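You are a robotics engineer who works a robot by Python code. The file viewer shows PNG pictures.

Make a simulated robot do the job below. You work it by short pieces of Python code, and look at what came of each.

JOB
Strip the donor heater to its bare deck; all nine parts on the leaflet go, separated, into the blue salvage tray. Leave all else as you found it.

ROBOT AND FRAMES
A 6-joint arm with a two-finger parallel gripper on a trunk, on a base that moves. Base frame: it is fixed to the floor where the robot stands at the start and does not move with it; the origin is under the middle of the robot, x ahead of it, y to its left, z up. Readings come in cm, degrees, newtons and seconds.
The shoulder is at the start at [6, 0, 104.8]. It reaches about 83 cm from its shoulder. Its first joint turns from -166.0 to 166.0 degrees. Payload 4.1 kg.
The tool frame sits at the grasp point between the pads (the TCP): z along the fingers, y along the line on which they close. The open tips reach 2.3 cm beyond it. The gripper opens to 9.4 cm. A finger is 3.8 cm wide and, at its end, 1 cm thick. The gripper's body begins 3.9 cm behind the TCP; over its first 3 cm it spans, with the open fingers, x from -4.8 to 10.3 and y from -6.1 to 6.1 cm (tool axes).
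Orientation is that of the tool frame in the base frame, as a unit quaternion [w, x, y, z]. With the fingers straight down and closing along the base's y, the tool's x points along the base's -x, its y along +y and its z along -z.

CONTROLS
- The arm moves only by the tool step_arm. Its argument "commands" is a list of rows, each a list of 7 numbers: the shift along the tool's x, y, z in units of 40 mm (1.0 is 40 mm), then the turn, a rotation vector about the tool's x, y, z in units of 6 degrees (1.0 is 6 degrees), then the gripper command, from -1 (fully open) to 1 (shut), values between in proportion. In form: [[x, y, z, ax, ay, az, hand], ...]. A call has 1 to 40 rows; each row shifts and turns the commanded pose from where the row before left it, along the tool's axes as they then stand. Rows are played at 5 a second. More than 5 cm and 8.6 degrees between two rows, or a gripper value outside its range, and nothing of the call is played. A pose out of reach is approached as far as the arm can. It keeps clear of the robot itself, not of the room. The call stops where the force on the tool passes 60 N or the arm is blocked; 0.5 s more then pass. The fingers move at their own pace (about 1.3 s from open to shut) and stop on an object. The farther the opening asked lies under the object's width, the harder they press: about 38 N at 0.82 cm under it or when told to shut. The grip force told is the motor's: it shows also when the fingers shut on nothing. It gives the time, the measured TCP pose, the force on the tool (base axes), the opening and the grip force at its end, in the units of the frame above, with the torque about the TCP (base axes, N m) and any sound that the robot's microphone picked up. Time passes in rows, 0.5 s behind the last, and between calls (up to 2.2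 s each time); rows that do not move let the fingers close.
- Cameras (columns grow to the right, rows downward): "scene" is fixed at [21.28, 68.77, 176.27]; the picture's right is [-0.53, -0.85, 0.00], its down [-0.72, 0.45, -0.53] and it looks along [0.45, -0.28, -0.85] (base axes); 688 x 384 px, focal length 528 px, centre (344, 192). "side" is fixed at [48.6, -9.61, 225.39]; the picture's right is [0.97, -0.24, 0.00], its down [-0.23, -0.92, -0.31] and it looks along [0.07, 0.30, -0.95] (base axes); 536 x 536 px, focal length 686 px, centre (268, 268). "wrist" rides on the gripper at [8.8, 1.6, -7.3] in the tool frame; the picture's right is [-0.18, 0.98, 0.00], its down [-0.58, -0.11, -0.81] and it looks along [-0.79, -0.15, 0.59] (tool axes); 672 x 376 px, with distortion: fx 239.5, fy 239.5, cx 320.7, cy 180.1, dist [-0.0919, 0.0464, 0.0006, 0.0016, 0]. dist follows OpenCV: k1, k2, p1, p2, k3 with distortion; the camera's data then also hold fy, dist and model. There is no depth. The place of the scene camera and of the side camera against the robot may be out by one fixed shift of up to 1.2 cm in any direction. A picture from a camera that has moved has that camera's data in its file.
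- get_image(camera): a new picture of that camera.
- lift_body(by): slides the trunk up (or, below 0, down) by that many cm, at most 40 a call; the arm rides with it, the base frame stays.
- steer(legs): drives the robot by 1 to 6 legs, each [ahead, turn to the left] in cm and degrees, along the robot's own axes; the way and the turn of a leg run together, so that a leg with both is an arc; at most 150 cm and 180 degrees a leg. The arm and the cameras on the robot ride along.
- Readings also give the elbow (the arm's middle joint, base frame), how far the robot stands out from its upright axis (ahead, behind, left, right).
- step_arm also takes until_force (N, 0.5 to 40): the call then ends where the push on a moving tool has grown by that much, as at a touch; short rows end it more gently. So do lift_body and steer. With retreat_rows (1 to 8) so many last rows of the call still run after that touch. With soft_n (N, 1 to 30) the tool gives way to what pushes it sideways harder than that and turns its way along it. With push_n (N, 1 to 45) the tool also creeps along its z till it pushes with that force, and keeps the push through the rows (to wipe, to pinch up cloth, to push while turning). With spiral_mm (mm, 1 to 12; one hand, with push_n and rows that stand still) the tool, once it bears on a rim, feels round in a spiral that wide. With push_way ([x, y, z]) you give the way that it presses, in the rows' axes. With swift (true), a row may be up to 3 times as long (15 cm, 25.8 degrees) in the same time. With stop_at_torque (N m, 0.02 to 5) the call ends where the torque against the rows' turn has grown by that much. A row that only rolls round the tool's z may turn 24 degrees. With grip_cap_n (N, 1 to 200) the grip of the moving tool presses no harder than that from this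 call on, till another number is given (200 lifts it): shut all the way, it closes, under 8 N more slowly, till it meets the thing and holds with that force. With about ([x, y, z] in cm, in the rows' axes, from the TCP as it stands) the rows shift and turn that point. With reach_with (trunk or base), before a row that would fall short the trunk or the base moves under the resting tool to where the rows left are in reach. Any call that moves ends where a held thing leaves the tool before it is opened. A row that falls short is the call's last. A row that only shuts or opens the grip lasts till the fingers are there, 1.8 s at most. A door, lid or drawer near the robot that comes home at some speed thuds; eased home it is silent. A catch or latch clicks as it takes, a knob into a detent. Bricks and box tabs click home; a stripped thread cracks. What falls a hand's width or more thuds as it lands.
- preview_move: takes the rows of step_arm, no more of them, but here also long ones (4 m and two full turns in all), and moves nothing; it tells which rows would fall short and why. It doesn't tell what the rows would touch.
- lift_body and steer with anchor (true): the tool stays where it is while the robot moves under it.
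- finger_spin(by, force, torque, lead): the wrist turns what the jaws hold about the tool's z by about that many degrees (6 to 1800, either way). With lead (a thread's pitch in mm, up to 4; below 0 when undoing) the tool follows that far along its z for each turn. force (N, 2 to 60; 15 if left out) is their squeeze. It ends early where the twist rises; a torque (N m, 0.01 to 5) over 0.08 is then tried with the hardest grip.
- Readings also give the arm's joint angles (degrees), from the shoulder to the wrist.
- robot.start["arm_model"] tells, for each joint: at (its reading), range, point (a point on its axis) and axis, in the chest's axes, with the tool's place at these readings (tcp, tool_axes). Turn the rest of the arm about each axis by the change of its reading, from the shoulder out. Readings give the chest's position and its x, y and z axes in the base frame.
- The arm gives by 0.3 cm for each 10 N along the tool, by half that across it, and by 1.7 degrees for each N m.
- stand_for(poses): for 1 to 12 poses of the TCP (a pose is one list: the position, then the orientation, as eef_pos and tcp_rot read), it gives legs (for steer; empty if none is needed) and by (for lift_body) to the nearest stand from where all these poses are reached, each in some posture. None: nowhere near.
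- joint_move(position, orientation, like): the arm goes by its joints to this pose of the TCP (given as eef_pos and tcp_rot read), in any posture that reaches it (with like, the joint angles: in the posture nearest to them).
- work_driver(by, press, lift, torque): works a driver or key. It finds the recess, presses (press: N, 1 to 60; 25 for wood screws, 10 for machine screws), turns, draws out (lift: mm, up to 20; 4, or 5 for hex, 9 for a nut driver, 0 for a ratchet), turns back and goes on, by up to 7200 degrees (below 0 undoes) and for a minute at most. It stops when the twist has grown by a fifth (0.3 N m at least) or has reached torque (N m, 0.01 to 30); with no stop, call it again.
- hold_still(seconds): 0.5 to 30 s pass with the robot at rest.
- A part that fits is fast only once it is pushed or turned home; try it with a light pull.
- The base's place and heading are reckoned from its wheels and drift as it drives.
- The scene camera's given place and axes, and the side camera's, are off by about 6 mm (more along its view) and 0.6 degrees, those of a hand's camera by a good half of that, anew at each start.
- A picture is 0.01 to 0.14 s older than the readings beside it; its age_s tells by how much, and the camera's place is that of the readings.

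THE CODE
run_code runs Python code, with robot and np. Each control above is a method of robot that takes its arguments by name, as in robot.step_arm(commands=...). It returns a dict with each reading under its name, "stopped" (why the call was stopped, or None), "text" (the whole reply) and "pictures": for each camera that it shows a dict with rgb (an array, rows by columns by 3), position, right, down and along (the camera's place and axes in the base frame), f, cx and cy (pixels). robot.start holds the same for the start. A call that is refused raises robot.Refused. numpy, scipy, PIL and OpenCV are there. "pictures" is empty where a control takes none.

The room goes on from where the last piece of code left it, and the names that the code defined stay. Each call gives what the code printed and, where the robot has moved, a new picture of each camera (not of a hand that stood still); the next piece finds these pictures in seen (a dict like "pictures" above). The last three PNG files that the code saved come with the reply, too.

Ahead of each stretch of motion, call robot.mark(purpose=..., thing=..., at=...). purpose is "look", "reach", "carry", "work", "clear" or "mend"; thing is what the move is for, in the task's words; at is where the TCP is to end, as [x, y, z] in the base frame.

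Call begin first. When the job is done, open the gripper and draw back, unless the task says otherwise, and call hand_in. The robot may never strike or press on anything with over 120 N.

Request:
begin()

```text
The code runs in /workdir/runs/start0.
time_s: 0.0
eef_pos: [15.61, 40.14, 117.62]
tcp_rot: [0.0, 0.001, 1.0, 0.0]
force: [-0.7, 0.6, 0.3]
wrist_torque: [-0.02, 0.01, -0.01]
gripper_width: 9.42
finger_force: 0.1
joint angles: [-76.5, 6.9, 0.0, 89.3, 0.0, 83.9, 76.5]
elbow: [7.92, 7.03, 135.33]
trunk travel left (down, up): [-47.8, 11.2]
robot x, y, heading: [-0.27, -0.33, 0.2]
stands out: [25.5, 25.5, 46.2, 26.8]
chest position: [-0.04, 0.12, 104.81]
chest axes: [[1.0, 0.0, 0.0], [0.0, 1.0, -0.0001], [0.0, 0.0001, 1.0]]
at 0 s; pictures: scene, wrist, side
```

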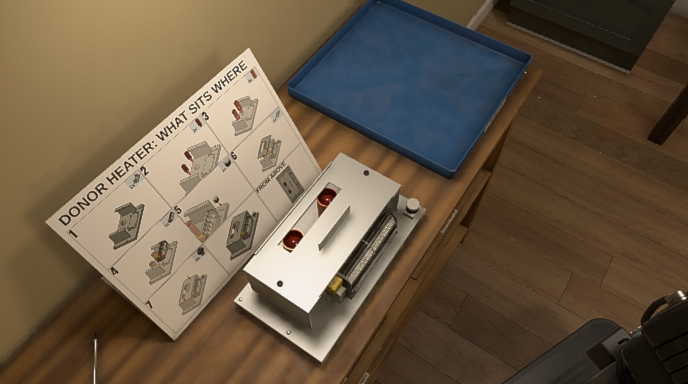

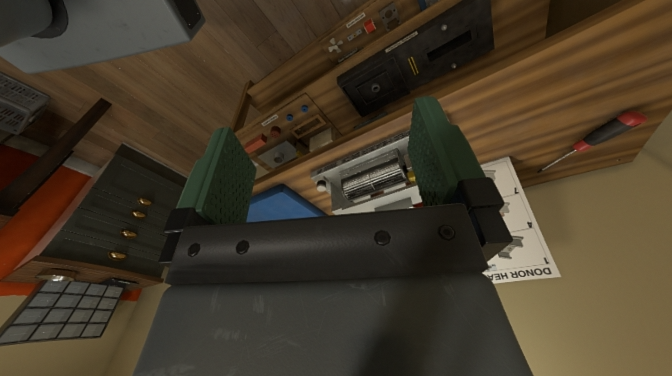

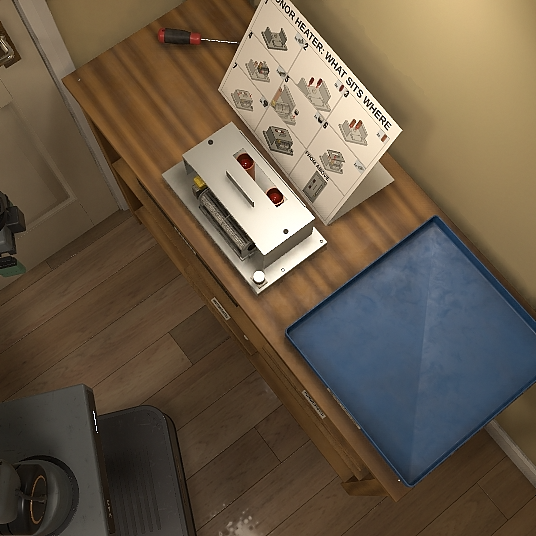

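```python
from PIL import Image
import cv2
print(robot.start.keys())
for k,v in robot.start.items():
    if k not in('pictures','text'): print(k,v)
P=robot.start['pictures']
for c in P:
    print(c,{k:v for k,v in P[c].items() if k!='rgb'})
def crop(p,box,s,name):
    im=Image.fromarray(p['rgb'] if isinstance(p,dict) else p).crop(box)
    im=im.resize((int(im.width*s),int(im.height*s)),Image.LANCZOS); im.save(name)
crop(P['scene'],(40,40,340,345),4,'a.png')
crop(P['side'],(200,0,410,230),5,'b.png')
crop(P['scene'],(220,140,440,370),5,'c.png')
```

```text
dict_keys(['stopped', 'text', 'time_s', 'eef_pos', 'tcp_rot', 'force', 'wrist_torque', 'gripper_width', 'finger_force', 'joint angles', 'elbow', 'trunk travel left (down, up)', 'robot x, y, heading', 'stands out', 'chest position', 'chest axes', 'pictures', 'arm_model'])
stopped None
time_s 0.0
eef_pos [15.61, 40.14, 117.62]
tcp_rot [0.0, 0.001, 1.0, 0.0]
force [-0.7, 0.6, 0.3]
wrist_torque [-0.02, 0.01, -0.01]
gripper_width 9.42
finger_force 0.1
joint angles [-76.5, 6.9, 0.0, 89.3, 0.0, 83.9, 76.5]
elbow [7.92, 7.03, 135.33]
trunk travel left (down, up) [-47.8, 11.2]
robot x, y, heading [-0.27, -0.33, 0.2]
stands out [25.5, 25.5, 46.2, 26.8]
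chest position [-0.04, 0.12, 104.81]
chest axes [[1.0, 0.0, 0.0], [0.0, 1.0, -0.0001], [0.0, 0.0001, 1.0]]
arm_model {'at': [-76.5, 6.85, 0.0, 89.26, 0.0, 83.89, 76.5], 'range': [[-164.0, 164.0], [-84.0, 118.0], [0.0, 0.0], [2.0, 147.0], [-164.0, 164.0], [-115.0, 115.0], [-172.0, 172.0]], 'point': [[6.0, -0.01, -16.08], [6.0, -0.01, 0.01], [6.27, 1.07, 9.3], [7.71, 7.1, 30.57], [10.31, 17.9, 33.02], [15.63, 40.04, 30.59], [15.63, 40.04, 23.59]], 'axis': [[0.0, 0.0001, -1.0], [-0.9724, 0.2335, 0.0001], [0.0, 0.0, 0.0], [-0.9724, 0.2335, 0.0001], [0.2322, 0.9668, -0.1064], [-0.9724, 0.2335, 0.0], [0.0, 0.0001, -1.0]], 'slides': [False, False, False, False, False, False, False], 'tcp': [15.63, 40.04, 12.89], 'tool_axes': [[-1.0, 0.0001, 0.0], [0.0001, 1.0, 0.0001], [0.0, 0.0001, -1.0]]}
scene {'position': array([ 21.28,  68.77, 176.27]), 'right': array([-0.5275, -0.8496,  0.    ]), 'down': array([-0.7213,  0.4479, -0.5283]), 'along': array([ 0.4488, -0.2787, -0.8491]), 'f': 527.5, 'cx': 344.0, 'cy': 192.0, 'age_s': 0.126}
wrist {'position': array([  6.7 ,  41.8 , 124.82]), 'right': array([1.828e-01, 9.832e-01, 9.000e-04]), 'down': array([ 0.5807, -0.1087,  0.8068]), 'along': array([ 0.7933, -0.147 , -0.5908]), 'f': 239.5, 'cx': 320.7, 'cy': 180.1, 'fy': 239.5, 'dist': array([-0.0919,  0.0464,  0.0006,  0.0016,  0.    ]), 'model': 'radial', 'age_s': 0.139}
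side {'position': array([ 48.6 ,  -9.61, 225.39]), 'right': array([ 0.971, -0.239,  0.   ]), 'down': array([-0.2271, -0.9226, -0.3117]), 'along': array([ 0.0745,  0.3026, -0.9502]), 'f': 686.2, 'cx': 268.0, 'cy': 268.0, 'age_s': 0.119}
at 0 s; pictures: a.png, b.png, c.png
```

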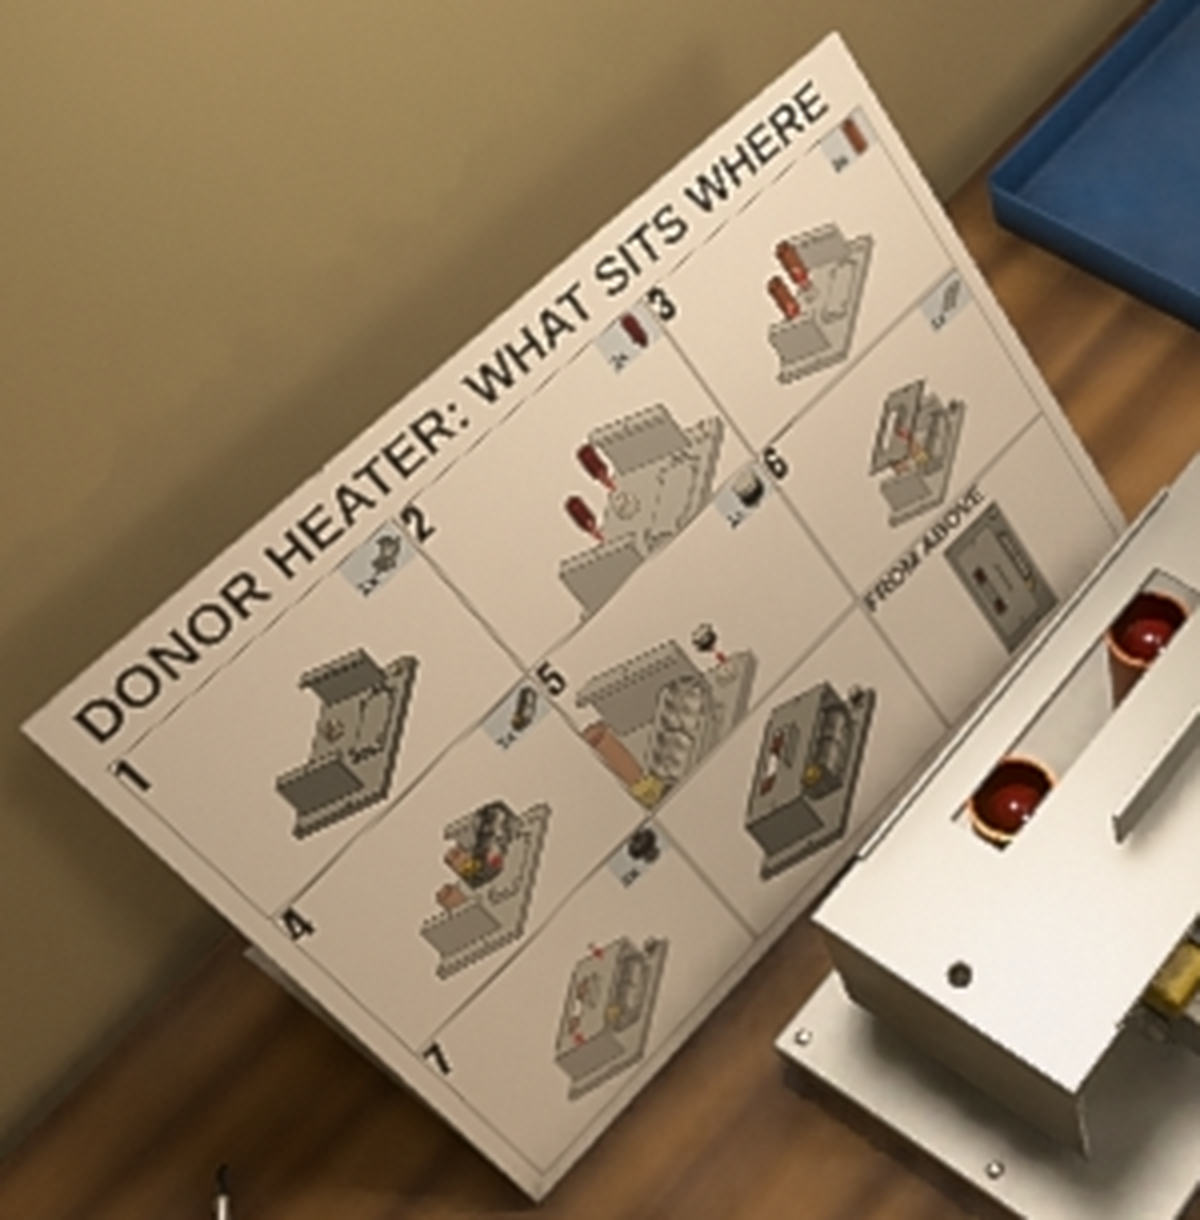

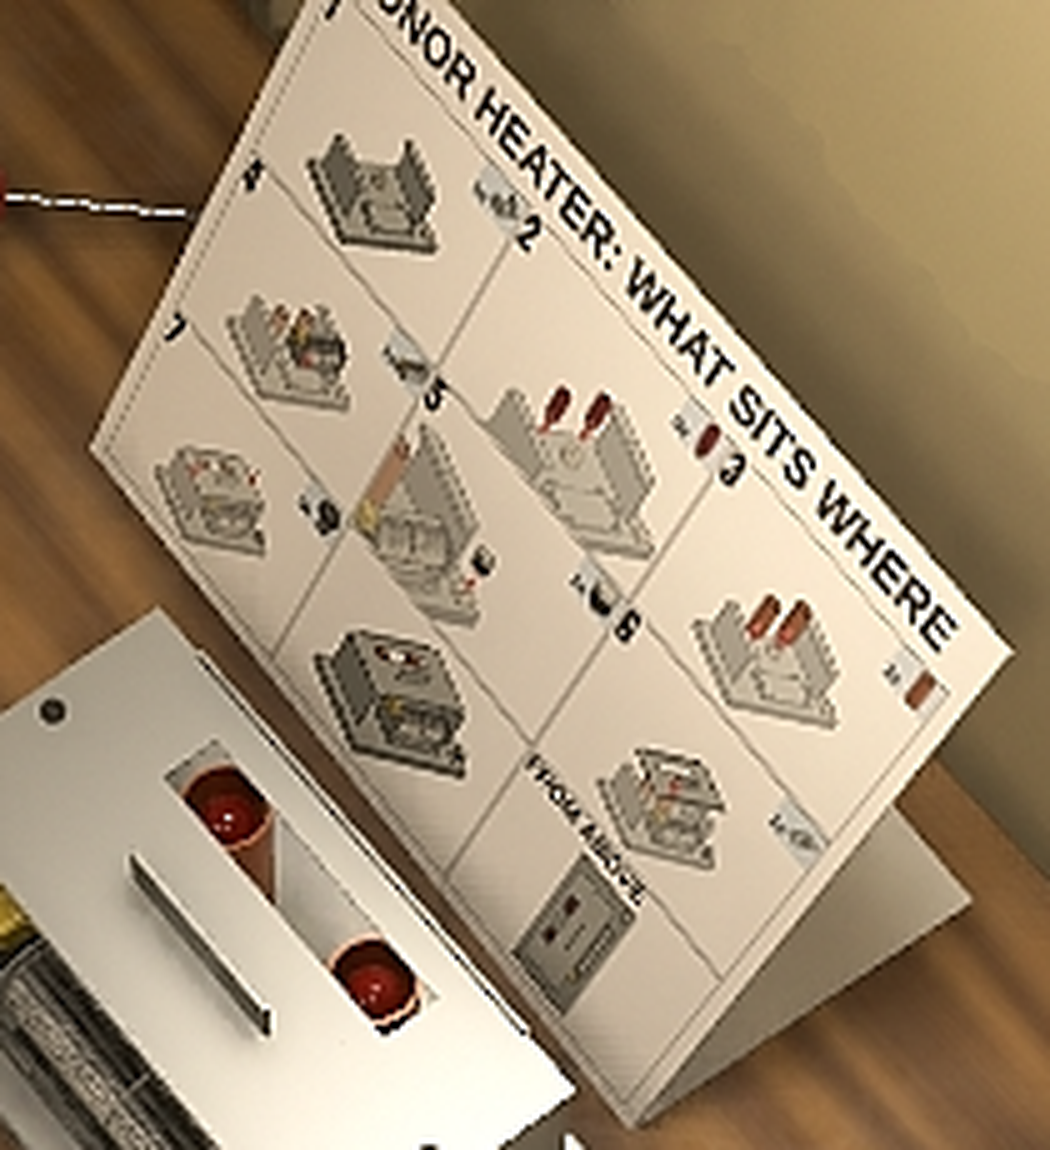

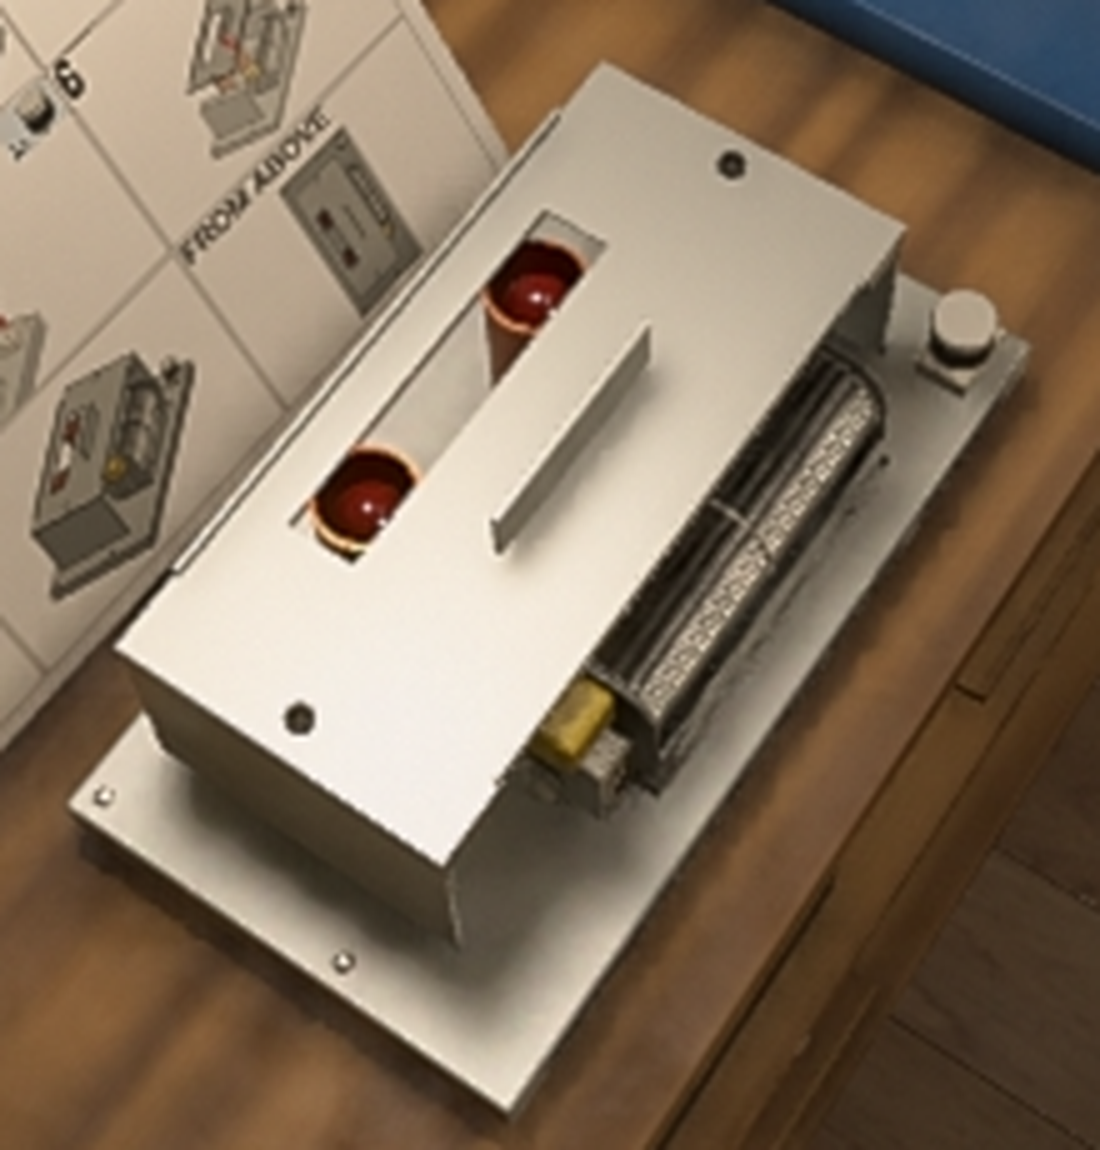

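```python
def avg(cam,n=6):
    ps=[robot.get_image(camera=cam)['pictures'][cam] for i in range(n)]
    p=dict(ps[-1]); p['rgb']=np.mean([q['rgb'].astype(float) for q in ps],0).round().astype(np.uint8); return p
S0=avg('scene'); D0=avg('side'); W0=avg('wrist')
src=np.float32([[40+22/4,40+725/4],[40+836/4,40+32/4],[40+1185/4,40+615/4],[40+540/4,40+1203/4]])
dst=np.float32([[0,0],[1400,0],[1400,1300],[0,1300]])
H=cv2.getPerspectiveTransform(src-0.5,dst)
Image.fromarray(cv2.warpPerspective(S0['rgb'],H,(1400,1300),flags=cv2.INTER_CUBIC)).save('a.png')
crop(D0,(150,110,340,300),6,'b.png')
crop(W0,(230,0,672,290),3,'c.png')
```

```text
at 0 s; pictures: a.png, b.png, c.png
```

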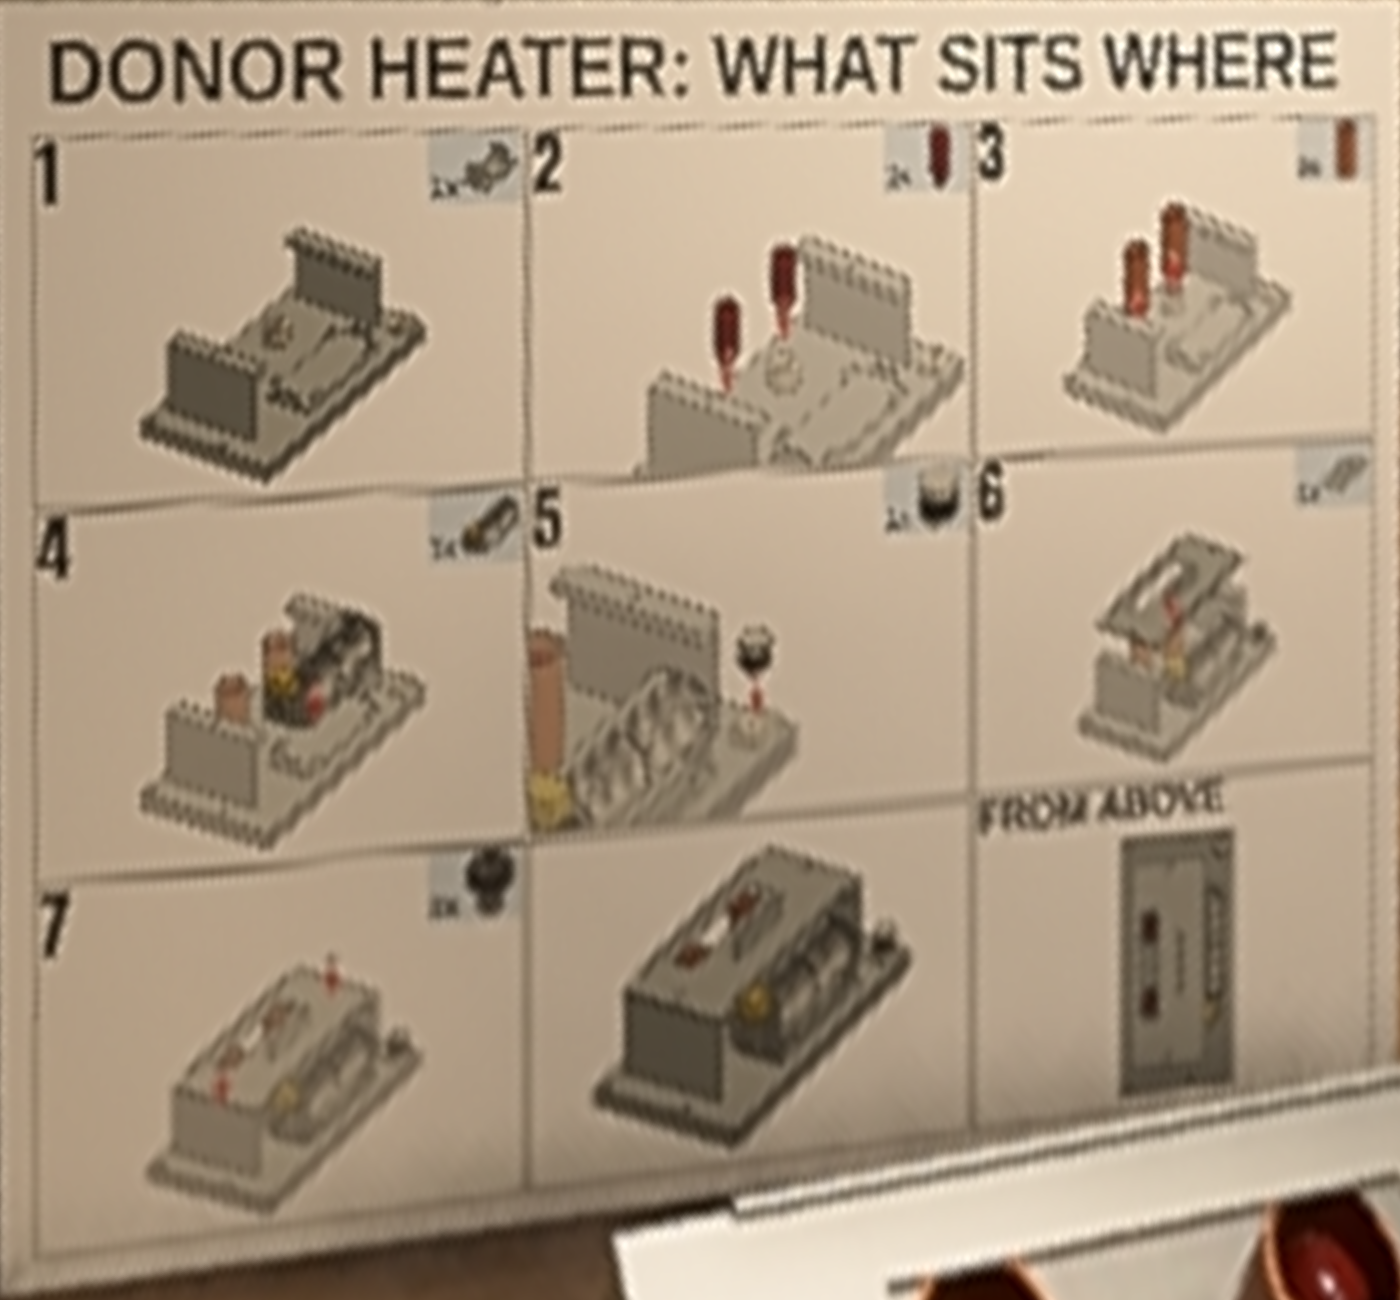

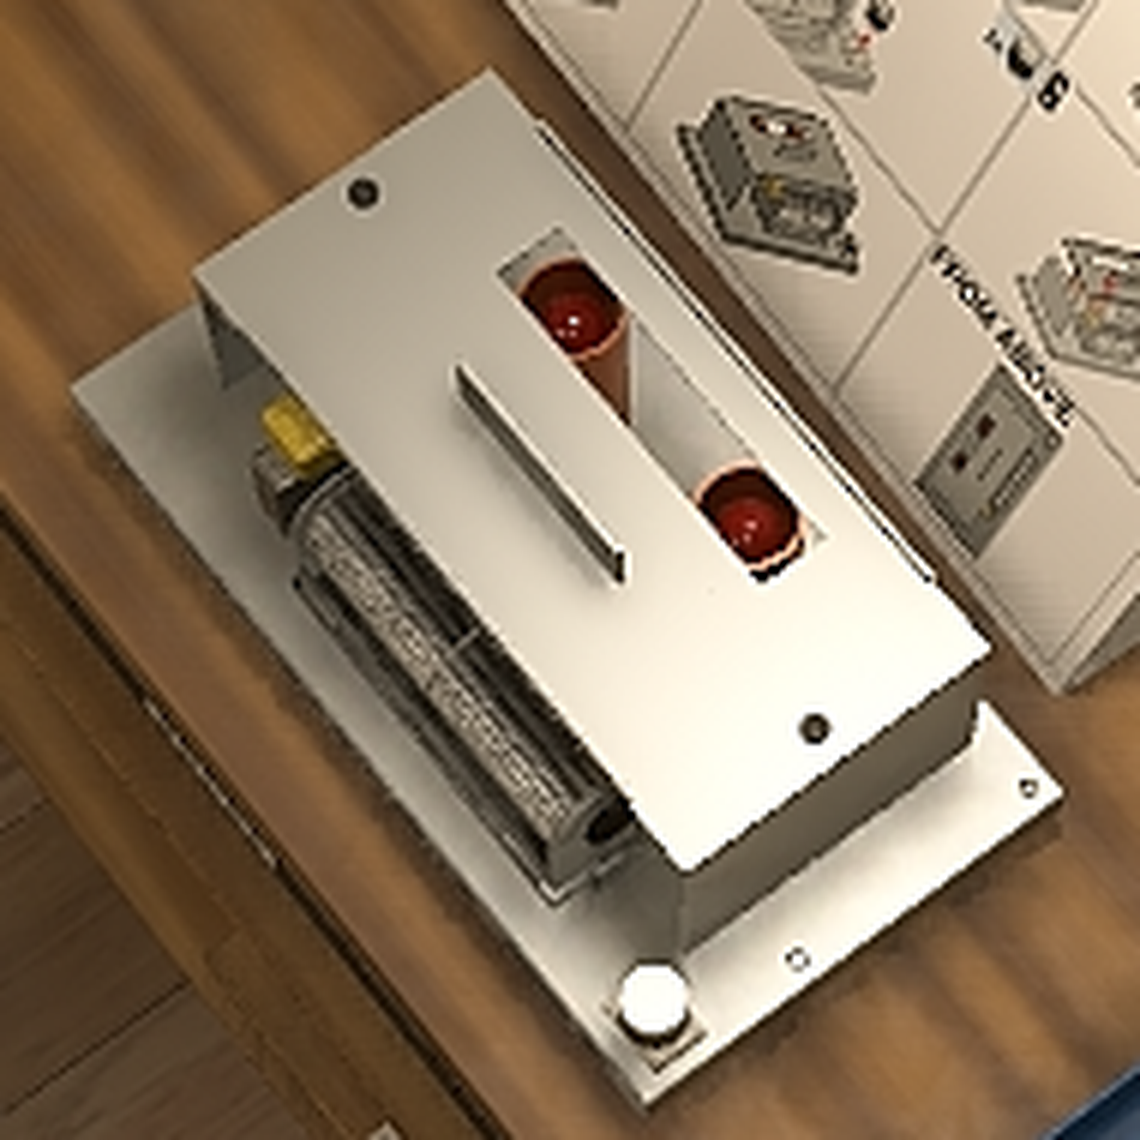

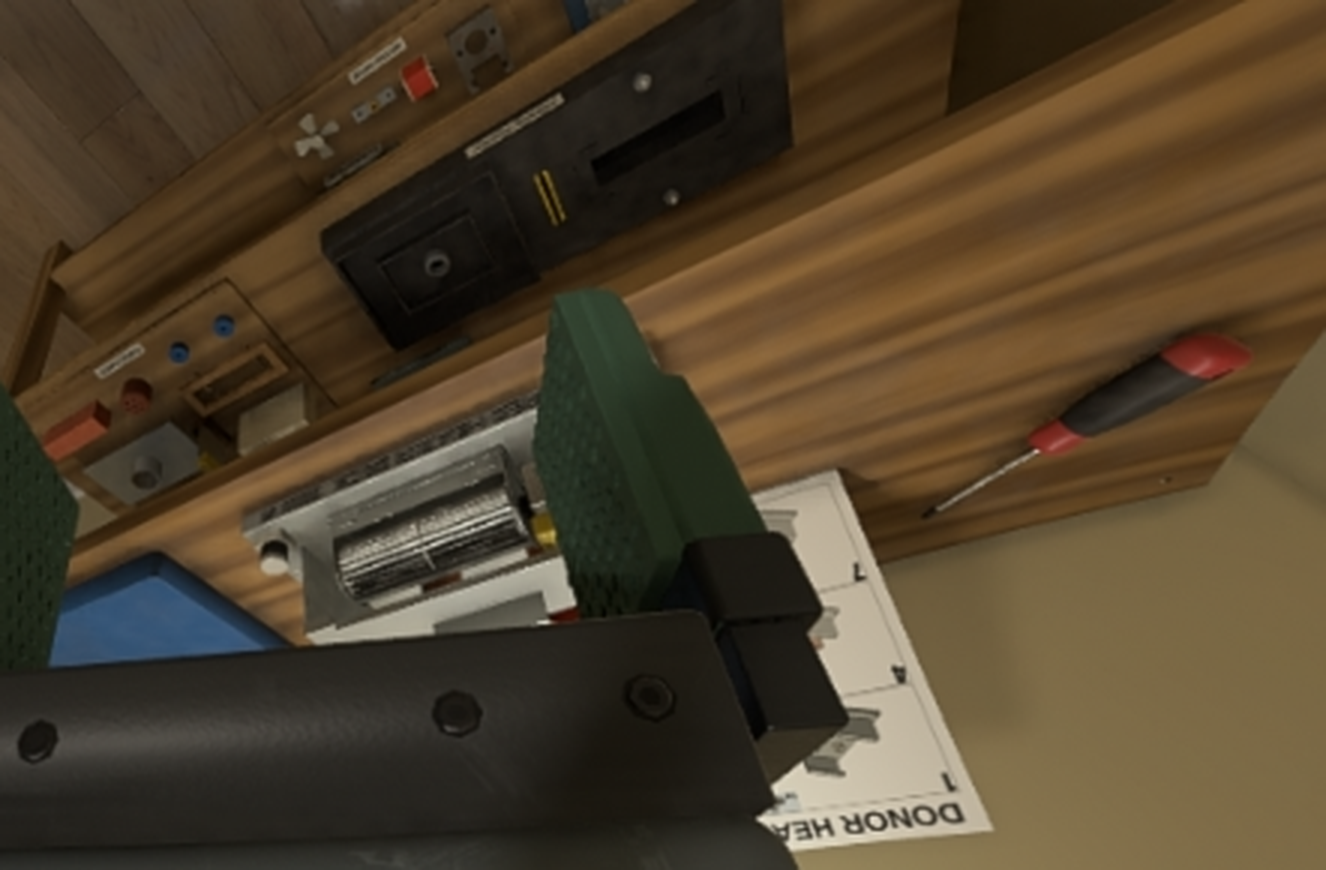

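```python
from scipy.spatial.transform import Rotation as Rot, Slerp
np.set_printoptions(precision=2,suppress=True)
def ray(p,uv):
    K=np.array([[p['f'],0,p['cx']],[0,p.get('fy',p['f']),p['cy']],[0,0,1.]])
    if 'dist' in p:
        xy=cv2.undistortPointsIter(np.array([[uv]],float),K,np.array(p['dist'],float),None,None,(cv2.TERM_CRITERIA_COUNT|cv2.TERM_CRITERIA_EPS,100,1e-9))[0,0]
    else: xy=[(uv[0]-p['cx'])/p['f'],(uv[1]-p['cy'])/p['f']]
    d=np.array(p['along'])+xy[0]*np.array(p['right'])+xy[1]*np.array(p['down'])
    return np.array(p['position'],float),d/np.linalg.norm(d)
def proj(p,X):
    X=np.atleast_2d(X).astype(float)-p['position']
    c=X@np.array([p['right'],p['down'],p['along']]).T
    K=np.array([[p['f'],0,p['cx']],[0,p.get('fy',p['f']),p['cy']],[0,0,1.]])
    return cv2.projectPoints(c,np.zeros(3),np.zeros(3),K,np.array(p.get('dist',np.zeros(5)),float))[0][:,0].squeeze()
def tri(*obs):
    A=np.zeros((3,3));b=np.zeros(3);rs=[ray(p,uv) for p,uv in obs]
    for o,d in rs:
        M=np.eye(3)-np.outer(d,d);A+=M;b+=M@o
    X=np.linalg.solve(A,b)
    return X,np.array([np.linalg.norm(np.cross(X-o,d)) for o,d in rs])
def onz(p,uv,z):
    o,d=ray(p,uv);return o+d*(z-o[2])/d[2]
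sc=lambda x,y:(220+x/5,140+y/5)
sd=lambda x,y:(150+x/6,110+y/6)
pairs={'screwL':((299,718),(363,193)),'screwR':((731,164),(815,729)),
'plate_backL':((116,648),(490,68)),'plate_frontL':((445,866),(193,273)),'plate_backR':((604,62),(990,650)),'plate_frontR':((906,228),(685,872)),
'deck_frontL':((511,1110),(70,390)),'deck_frontR':((1030,345),(645,1098)),'knob':((964,315),(654,995)),
'tabL':((495,522),(458,366)),'tabR':((648,322),(622,552)),'tabLbot':((497,553),(460,398)),'tabRbot':((650,358),(622,584)),'sleeveL':((366,500),(574,308)),'sleeveR':((537,286),(750,517))}
G={}
for k,(a,b) in pairs.items():
    G[k],e=tri((S0,sc(*a)),(D0,sd(*b)));print(k,G[k],e)
for k,a,b in [('tray_fl',(451,176),(286,332)),('tray_bl',(289,85),(438,215)),('tray_fr',(531,57),(411,486)),('leaf_tr',(249,48),(402.5,130.5)),('leaf_bl',(175,340.5),(218,90))]:
    G[k],e=tri((S0,a),(D0,b));print(k,G[k],e)
crop(D0,(140,10,260,70),10,'a.png')
crop(W0,(520,90,672,190),8,'b.png')
crop(S0,(60,310,140,384),10,'c.png')
```

```text
screwL [53.58 60.63 97.86] [0.02 0.02]
screwR [63.91 37.56 98.02] [0.07 0.07]
plate_backL [58.94 64.5  97.59] [0.02 0.02]
plate_frontL [47.15 59.12 97.57] [0.08 0.08]
plate_backR [70.3  38.97 97.8 ] [0.05 0.05]
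plate_frontR [58.51 33.75 97.85] [0.02 0.02]
deck_frontL [41.76 60.27 88.8 ] [0.05 0.05]
deck_frontR [55.83 28.97 89.26] [0.04 0.04]
knob [56.89 31.62 92.25] [0.04 0.04]
tabL [ 55.24  52.34 100.02] [0.06 0.06]
tabR [ 58.93  44.3  100.2 ] [0.02 0.02]
tabLbot [55.21 52.34 97.69] [0.11 0.11]
tabRbot [58.87 44.22 97.77] [0. 0.]
sleeveL [59.69 54.99 96.96] [0.05 0.05]
sleeveR [63.72 45.84 97.15] [0. 0.]
tray_fl [59.62 19.79 88.45] [0. 0.]
tray_bl [97.   36.21 90.11] [0.2 0.2]
tray_fr [ 74.96 -14.79  90.39] [0.02 0.02]
leaf_tr [ 88.05  46.38 112.67] [0.05 0.05]
leaf_bl [58.54 79.53 86.77] [0.06 0.06]
at 0 s; pictures: a.png, b.png, c.png
```

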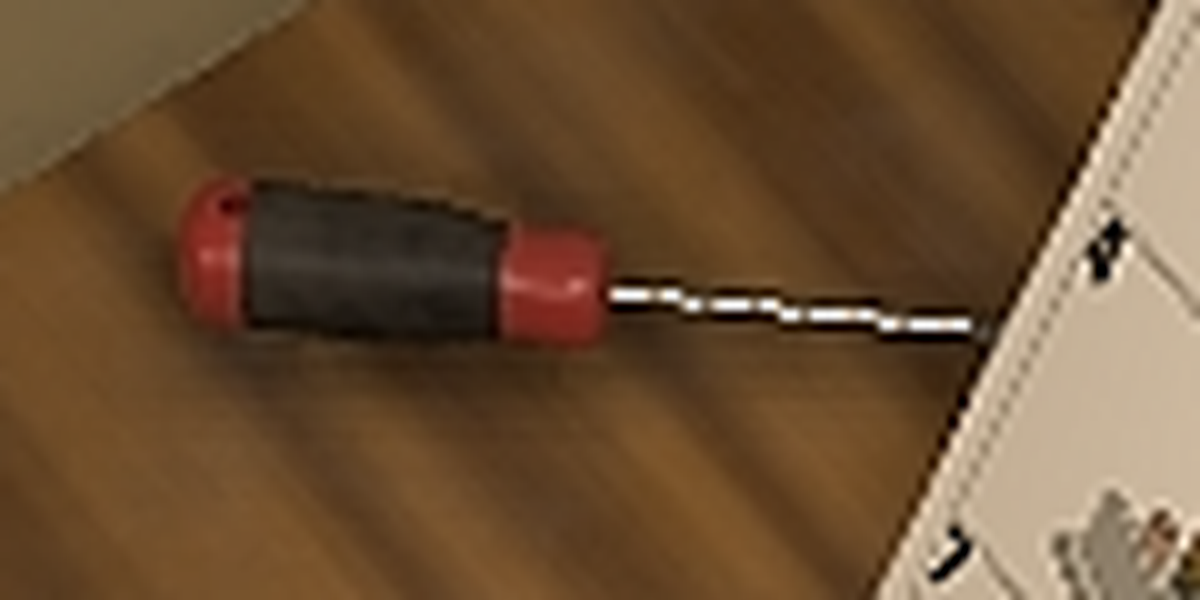

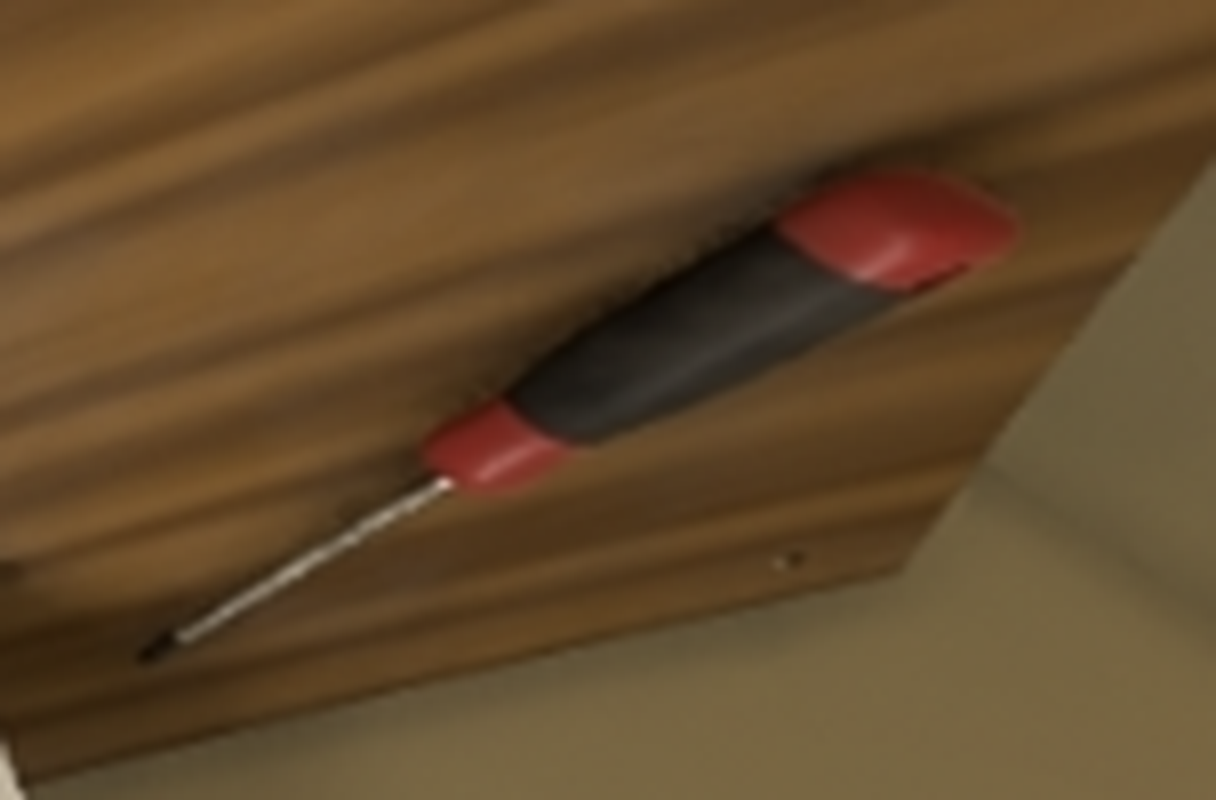

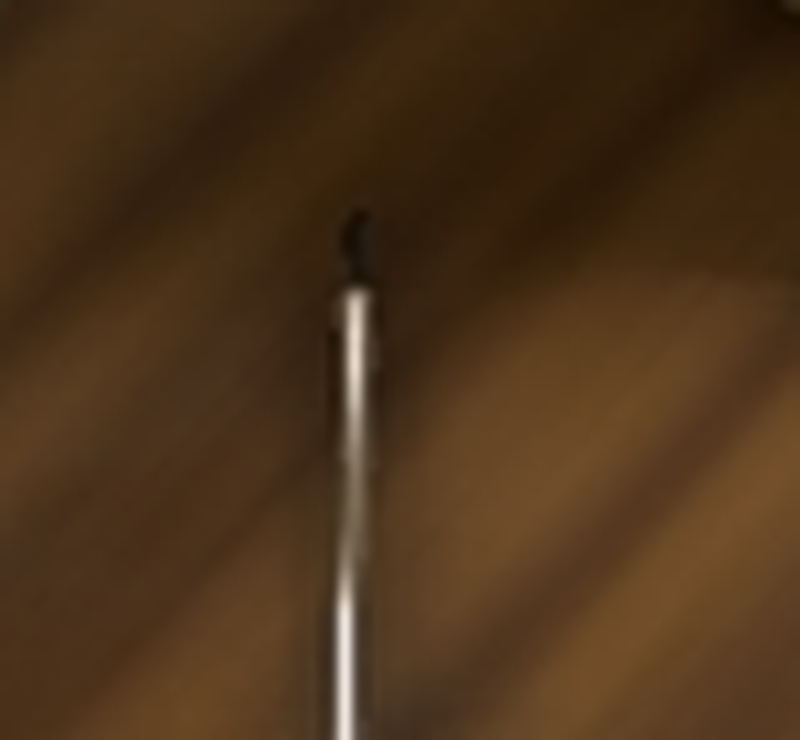

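```python
w=lambda x,y:(520+x/8,90+y/8)
s=lambda x,y:(140+x/10,10+y/10)
print('shaft end',tri((S0,(95.7,339)),(D0,s(972,327)),(W0,w(180,640))), tri((S0,(95.7,339)),(D0,s(972,327))))
print('tip',tri((S0,(96,331)),(W0,w(138,660))))
print('neck',tri((D0,s(608,292)),(W0,w(450,482))))
print('butt',tri((D0,s(180,250)),(W0,w(990,200))))
print('knob',tri((S0,sc(964,315)),(D0,sd(654,995)),(W0,(230+273/3,566/3))))
def topview(p,z,x0,x1,y0,y1,s):
    xs=np.arange(x1,x0,-1/s);ys=np.arange(y1,y0,-1/s)
    X,Y=np.meshgrid(xs,ys,indexing='ij')
    uv=proj(p,np.c_[X.ravel(),Y.ravel(),np.full(X.size,z)]).reshape(*X.shape,2).astype(np.float32)
    im=cv2.remap(p['rgb'],uv[...,0]-.5,uv[...,1]-.5,cv2.INTER_CUBIC)
    return im
def grid(im,x0,x1,y0,y1,s,st=10):
    im=im.copy()
    for x in np.arange(np.ceil(x0/st)*st,x1,st):
        r=int((x1-x)*s);cv2.line(im,(0,r),(im.shape[1],r),(0,255,0),1);cv2.putText(im,'x%g'%x,(2,r-2),0,.45,(255,255,0),1)
    for y in np.arange(np.ceil(y0/st)*st,y1,st):
        c=int((y1-y)*s);cv2.line(im,(c,0),(c,im.shape[0]),(0,255,0),1);cv2.putText(im,'y%g'%y,(c+2,12),0,.45,(255,255,0),1)
    return im
a=(-10,125,-30,125,7)
Image.fromarray(grid(topview(D0,86.5,*a),*a)).save('a.png')
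Image.fromarray(grid(topview(W0,86.5,*a),*a)).save('b.png')
a=(-20,140,-40,160,5)
Image.fromarray(grid(topview(D0,0,*a),*a)).save('c.png')
```

```text
shaft end (array([65.84, 91.55, 86.02]), array([0.62, 0.14, 0.63])) (array([65.75, 90.84, 87.1 ]), array([0.07, 0.07]))
tip (array([67.16, 91.04, 85.79]), array([0.64, 0.64]))
neck (array([57.62, 94.64, 86.32]), array([0.11, 0.11]))
butt (array([47.82, 97.93, 86.97]), array([0.26, 0.26]))
knob (array([57.05, 31.94, 90.74]), array([0.96, 0.15, 0.85]))
at 0 s; pictures: a.png, b.png, c.png
```

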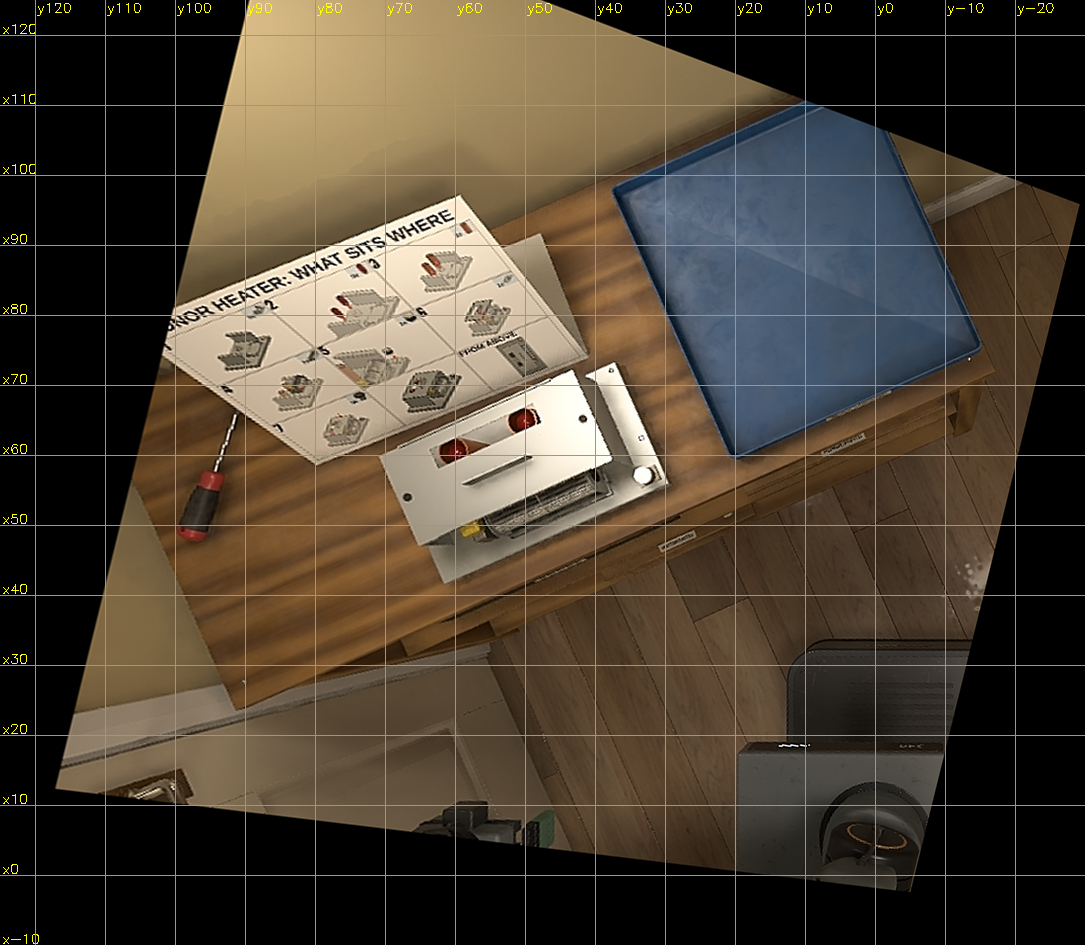

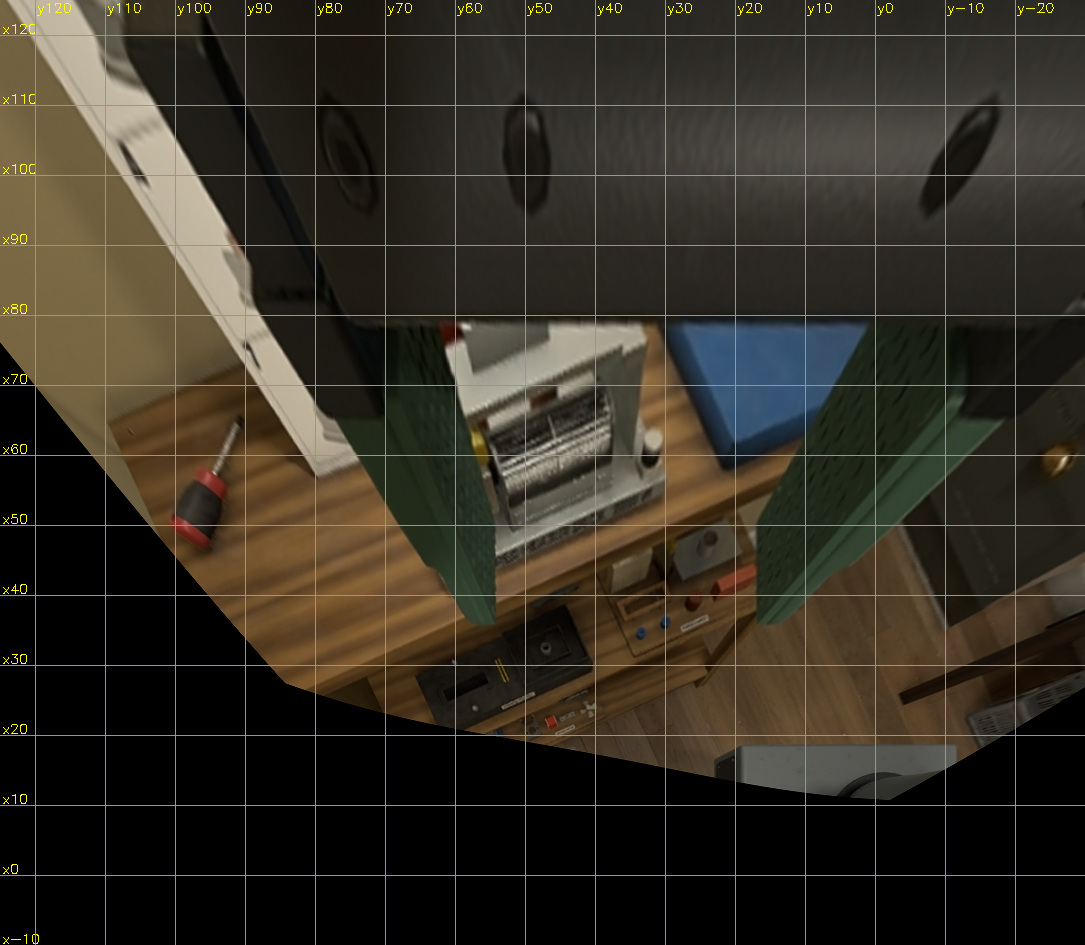

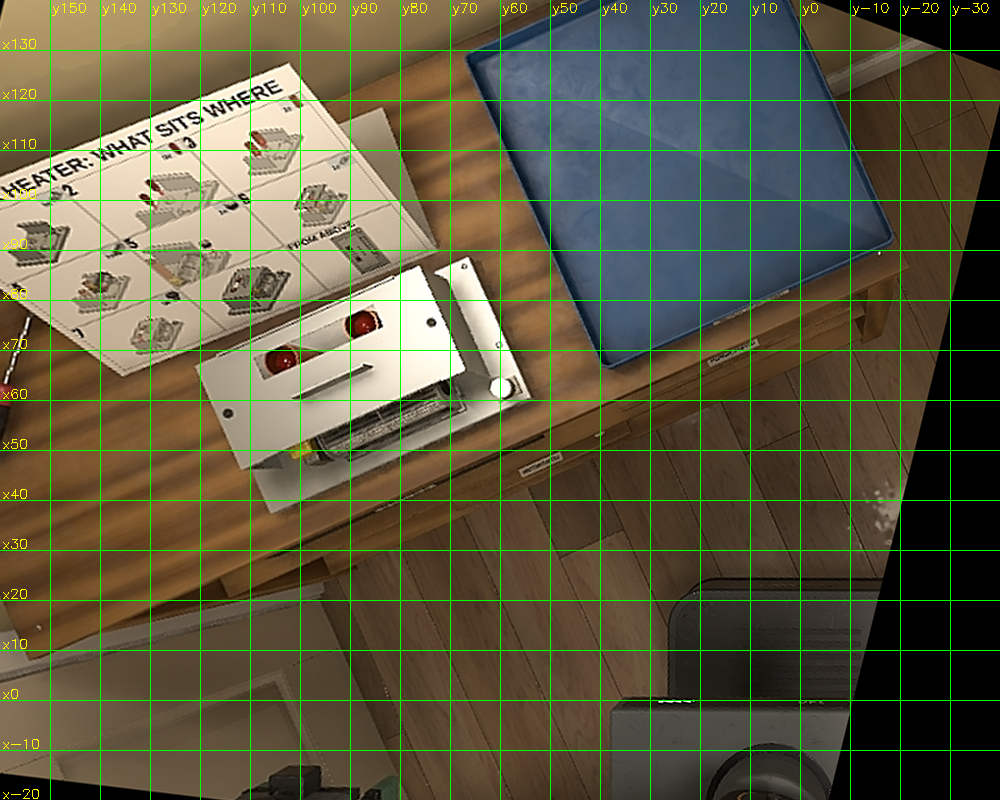

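```python
AM=robot.start['arm_model']
def Rq(q): return Rot.from_quat([q[1],q[2],q[3],q[0]]).as_matrix()
def qR(R):
    q=Rot.from_matrix(R).as_quat();return [q[3],q[0],q[1],q[2]]
def fk(q,pts=False):
    R=np.eye(3);t=np.zeros(3);ps=[]
    for i in range(7):
        p=np.array(AM['point'][i]);ps.append(R@p+t)
        if i==2: continue
        a=np.array(AM['axis'][i]);a=a/np.linalg.norm(a)
        Ri=Rot.from_rotvec(a*np.radians(q[i]-AM['at'][i])).as_matrix()
        t=R@(p-Ri@p)+t;R=R@Ri
    out=(R@np.array(AM['tcp'])+t,R@np.array(AM['tool_axes']).T)
    return out+(ps,) if pts else out
for q in ([0,0,0,2,0,0,0],[0,0,0,147,0,0,0],[0,0,0,90,0,90,0],[0,80,0,20,0,80,0]):
    p,R,ps=fk(q,True);print(q,p,'wrist',ps[5],np.linalg.norm(ps[5]-ps[1]),'elbow',ps[3]);print(R)
# finger outline in tool frame
Rt=Rq(robot.start['tcp_rot']);pt=np.array(robot.start['eef_pos'])
def totool(p,pt,Rt):
    q=dict(p);q['position']=Rt.T@(p['position']-pt)
    for k in('right','down','along'):q[k]=Rt.T@p[k]
    return q
WT=totool(W0,pt,Rt);print({k:WT[k] for k in('position','right','down','along')})
def planeview(p,o,e1,e2,a0,a1,b0,b1,s,st=1):
    A,B=np.meshgrid(np.arange(a0,a1,1/s),np.arange(b0,b1,1/s))
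    X=np.array(o)+A.reshape(-1,1)*np.array(e1)+B.reshape(-1,1)*np.array(e2)
    uv=proj(p,X).reshape(*A.shape,2).astype(np.float32)
    im=cv2.remap(p['rgb'],uv[...,0]-.5,uv[...,1]-.5,cv2.INTER_CUBIC)
    if st:
        ov=im.copy()
        for a in np.arange(np.ceil(a0/st)*st,a1,st):
            c=int(round((a-a0)*s));cv2.line(ov,(c,0),(c,im.shape[0]),(0,255,0),1)
        for b in np.arange(np.ceil(b0/st)*st,b1,st):
            r=int(round((b-b0)*s));cv2.line(ov,(0,r),(im.shape[1],r),(0,255,0),1)
        im=cv2.addWeighted(im,.7,ov,.3,0)
        for a in np.arange(np.ceil(a0/st)*st,a1,st): cv2.putText(im,'%g'%a,(int((a-a0)*s)+2,12),0,.45,(255,0,255),1)
        for b in np.arange(np.ceil(b0/st)*st,b1,st): cv2.putText(im,'%g'%b,(2,int((b-b0)*s)-2),0,.45,(255,0,255),1)
    return im
def save(n,*ims): Image.fromarray(np.hstack(ims)).save(n)
WT['rgb']=np.clip(W0['rgb']*2.0,0,255).astype(np.uint8)
save('a.png',planeview(WT,[0,-4.71,0],[1,0,0],[0,0,1],-4,4,-5,4,70),planeview(WT,[0,4.71,0],[1,0,0],[0,0,1],-4,4,-5,4,70))
crop(D0,(0,0,200,300),4,'b.png')
crop(W0,(0,0,400,376),3,'c.png')
```

```text
[0, 0, 0, 2, 0, 0, 0] [ 7.79 -0.04 82.7 ] wrist [ 7.18 -0.03 65.01] 65.01472893088923 elbow [ 9.62 -0.02 31.22]
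[[ 1.    0.    0.03]
 [-0.    1.   -0.  ]
 [-0.03  0.    1.  ]]
[0, 0, 0, 147, 0, 0, 0] [40.64 -0.02 -9.9 ] wrist [31.   -0.02  4.95] 25.485401662544426 elbow [ 9.62 -0.02 31.22]
[[-0.84  0.    0.54]
 [ 0.    1.    0.  ]
 [-0.54  0.   -0.84]]
[0, 0, 0, 90, 0, 90, 0] [43.3  -0.03 17.15] wrist [43.3  -0.03 34.85] 51.04013415872694 elbow [ 9.62 -0.02 31.22]
[[-1.  0. -0.]
 [ 0.  1.  0.]
 [ 0.  0. -1.]]
[0, 80, 0, 20, 0, 80, 0] [ 71.17  -0.02 -18.12] wrist [71.17 -0.02 -0.42] 65.17109254191641 elbow [37.37 -0.01  1.87]
[[-1.  0.  0.]
 [ 0.  1.  0.]
 [-0.  0. -1.]]
{'position': array([ 8.91,  1.64, -7.2 ]), 'right': array([-0.18,  0.98, -0.  ]), 'down': array([-0.58, -0.11, -0.81]), 'along': array([-0.79, -0.15,  0.59])}
at 0 s; pictures: a.png, b.png, c.png
```

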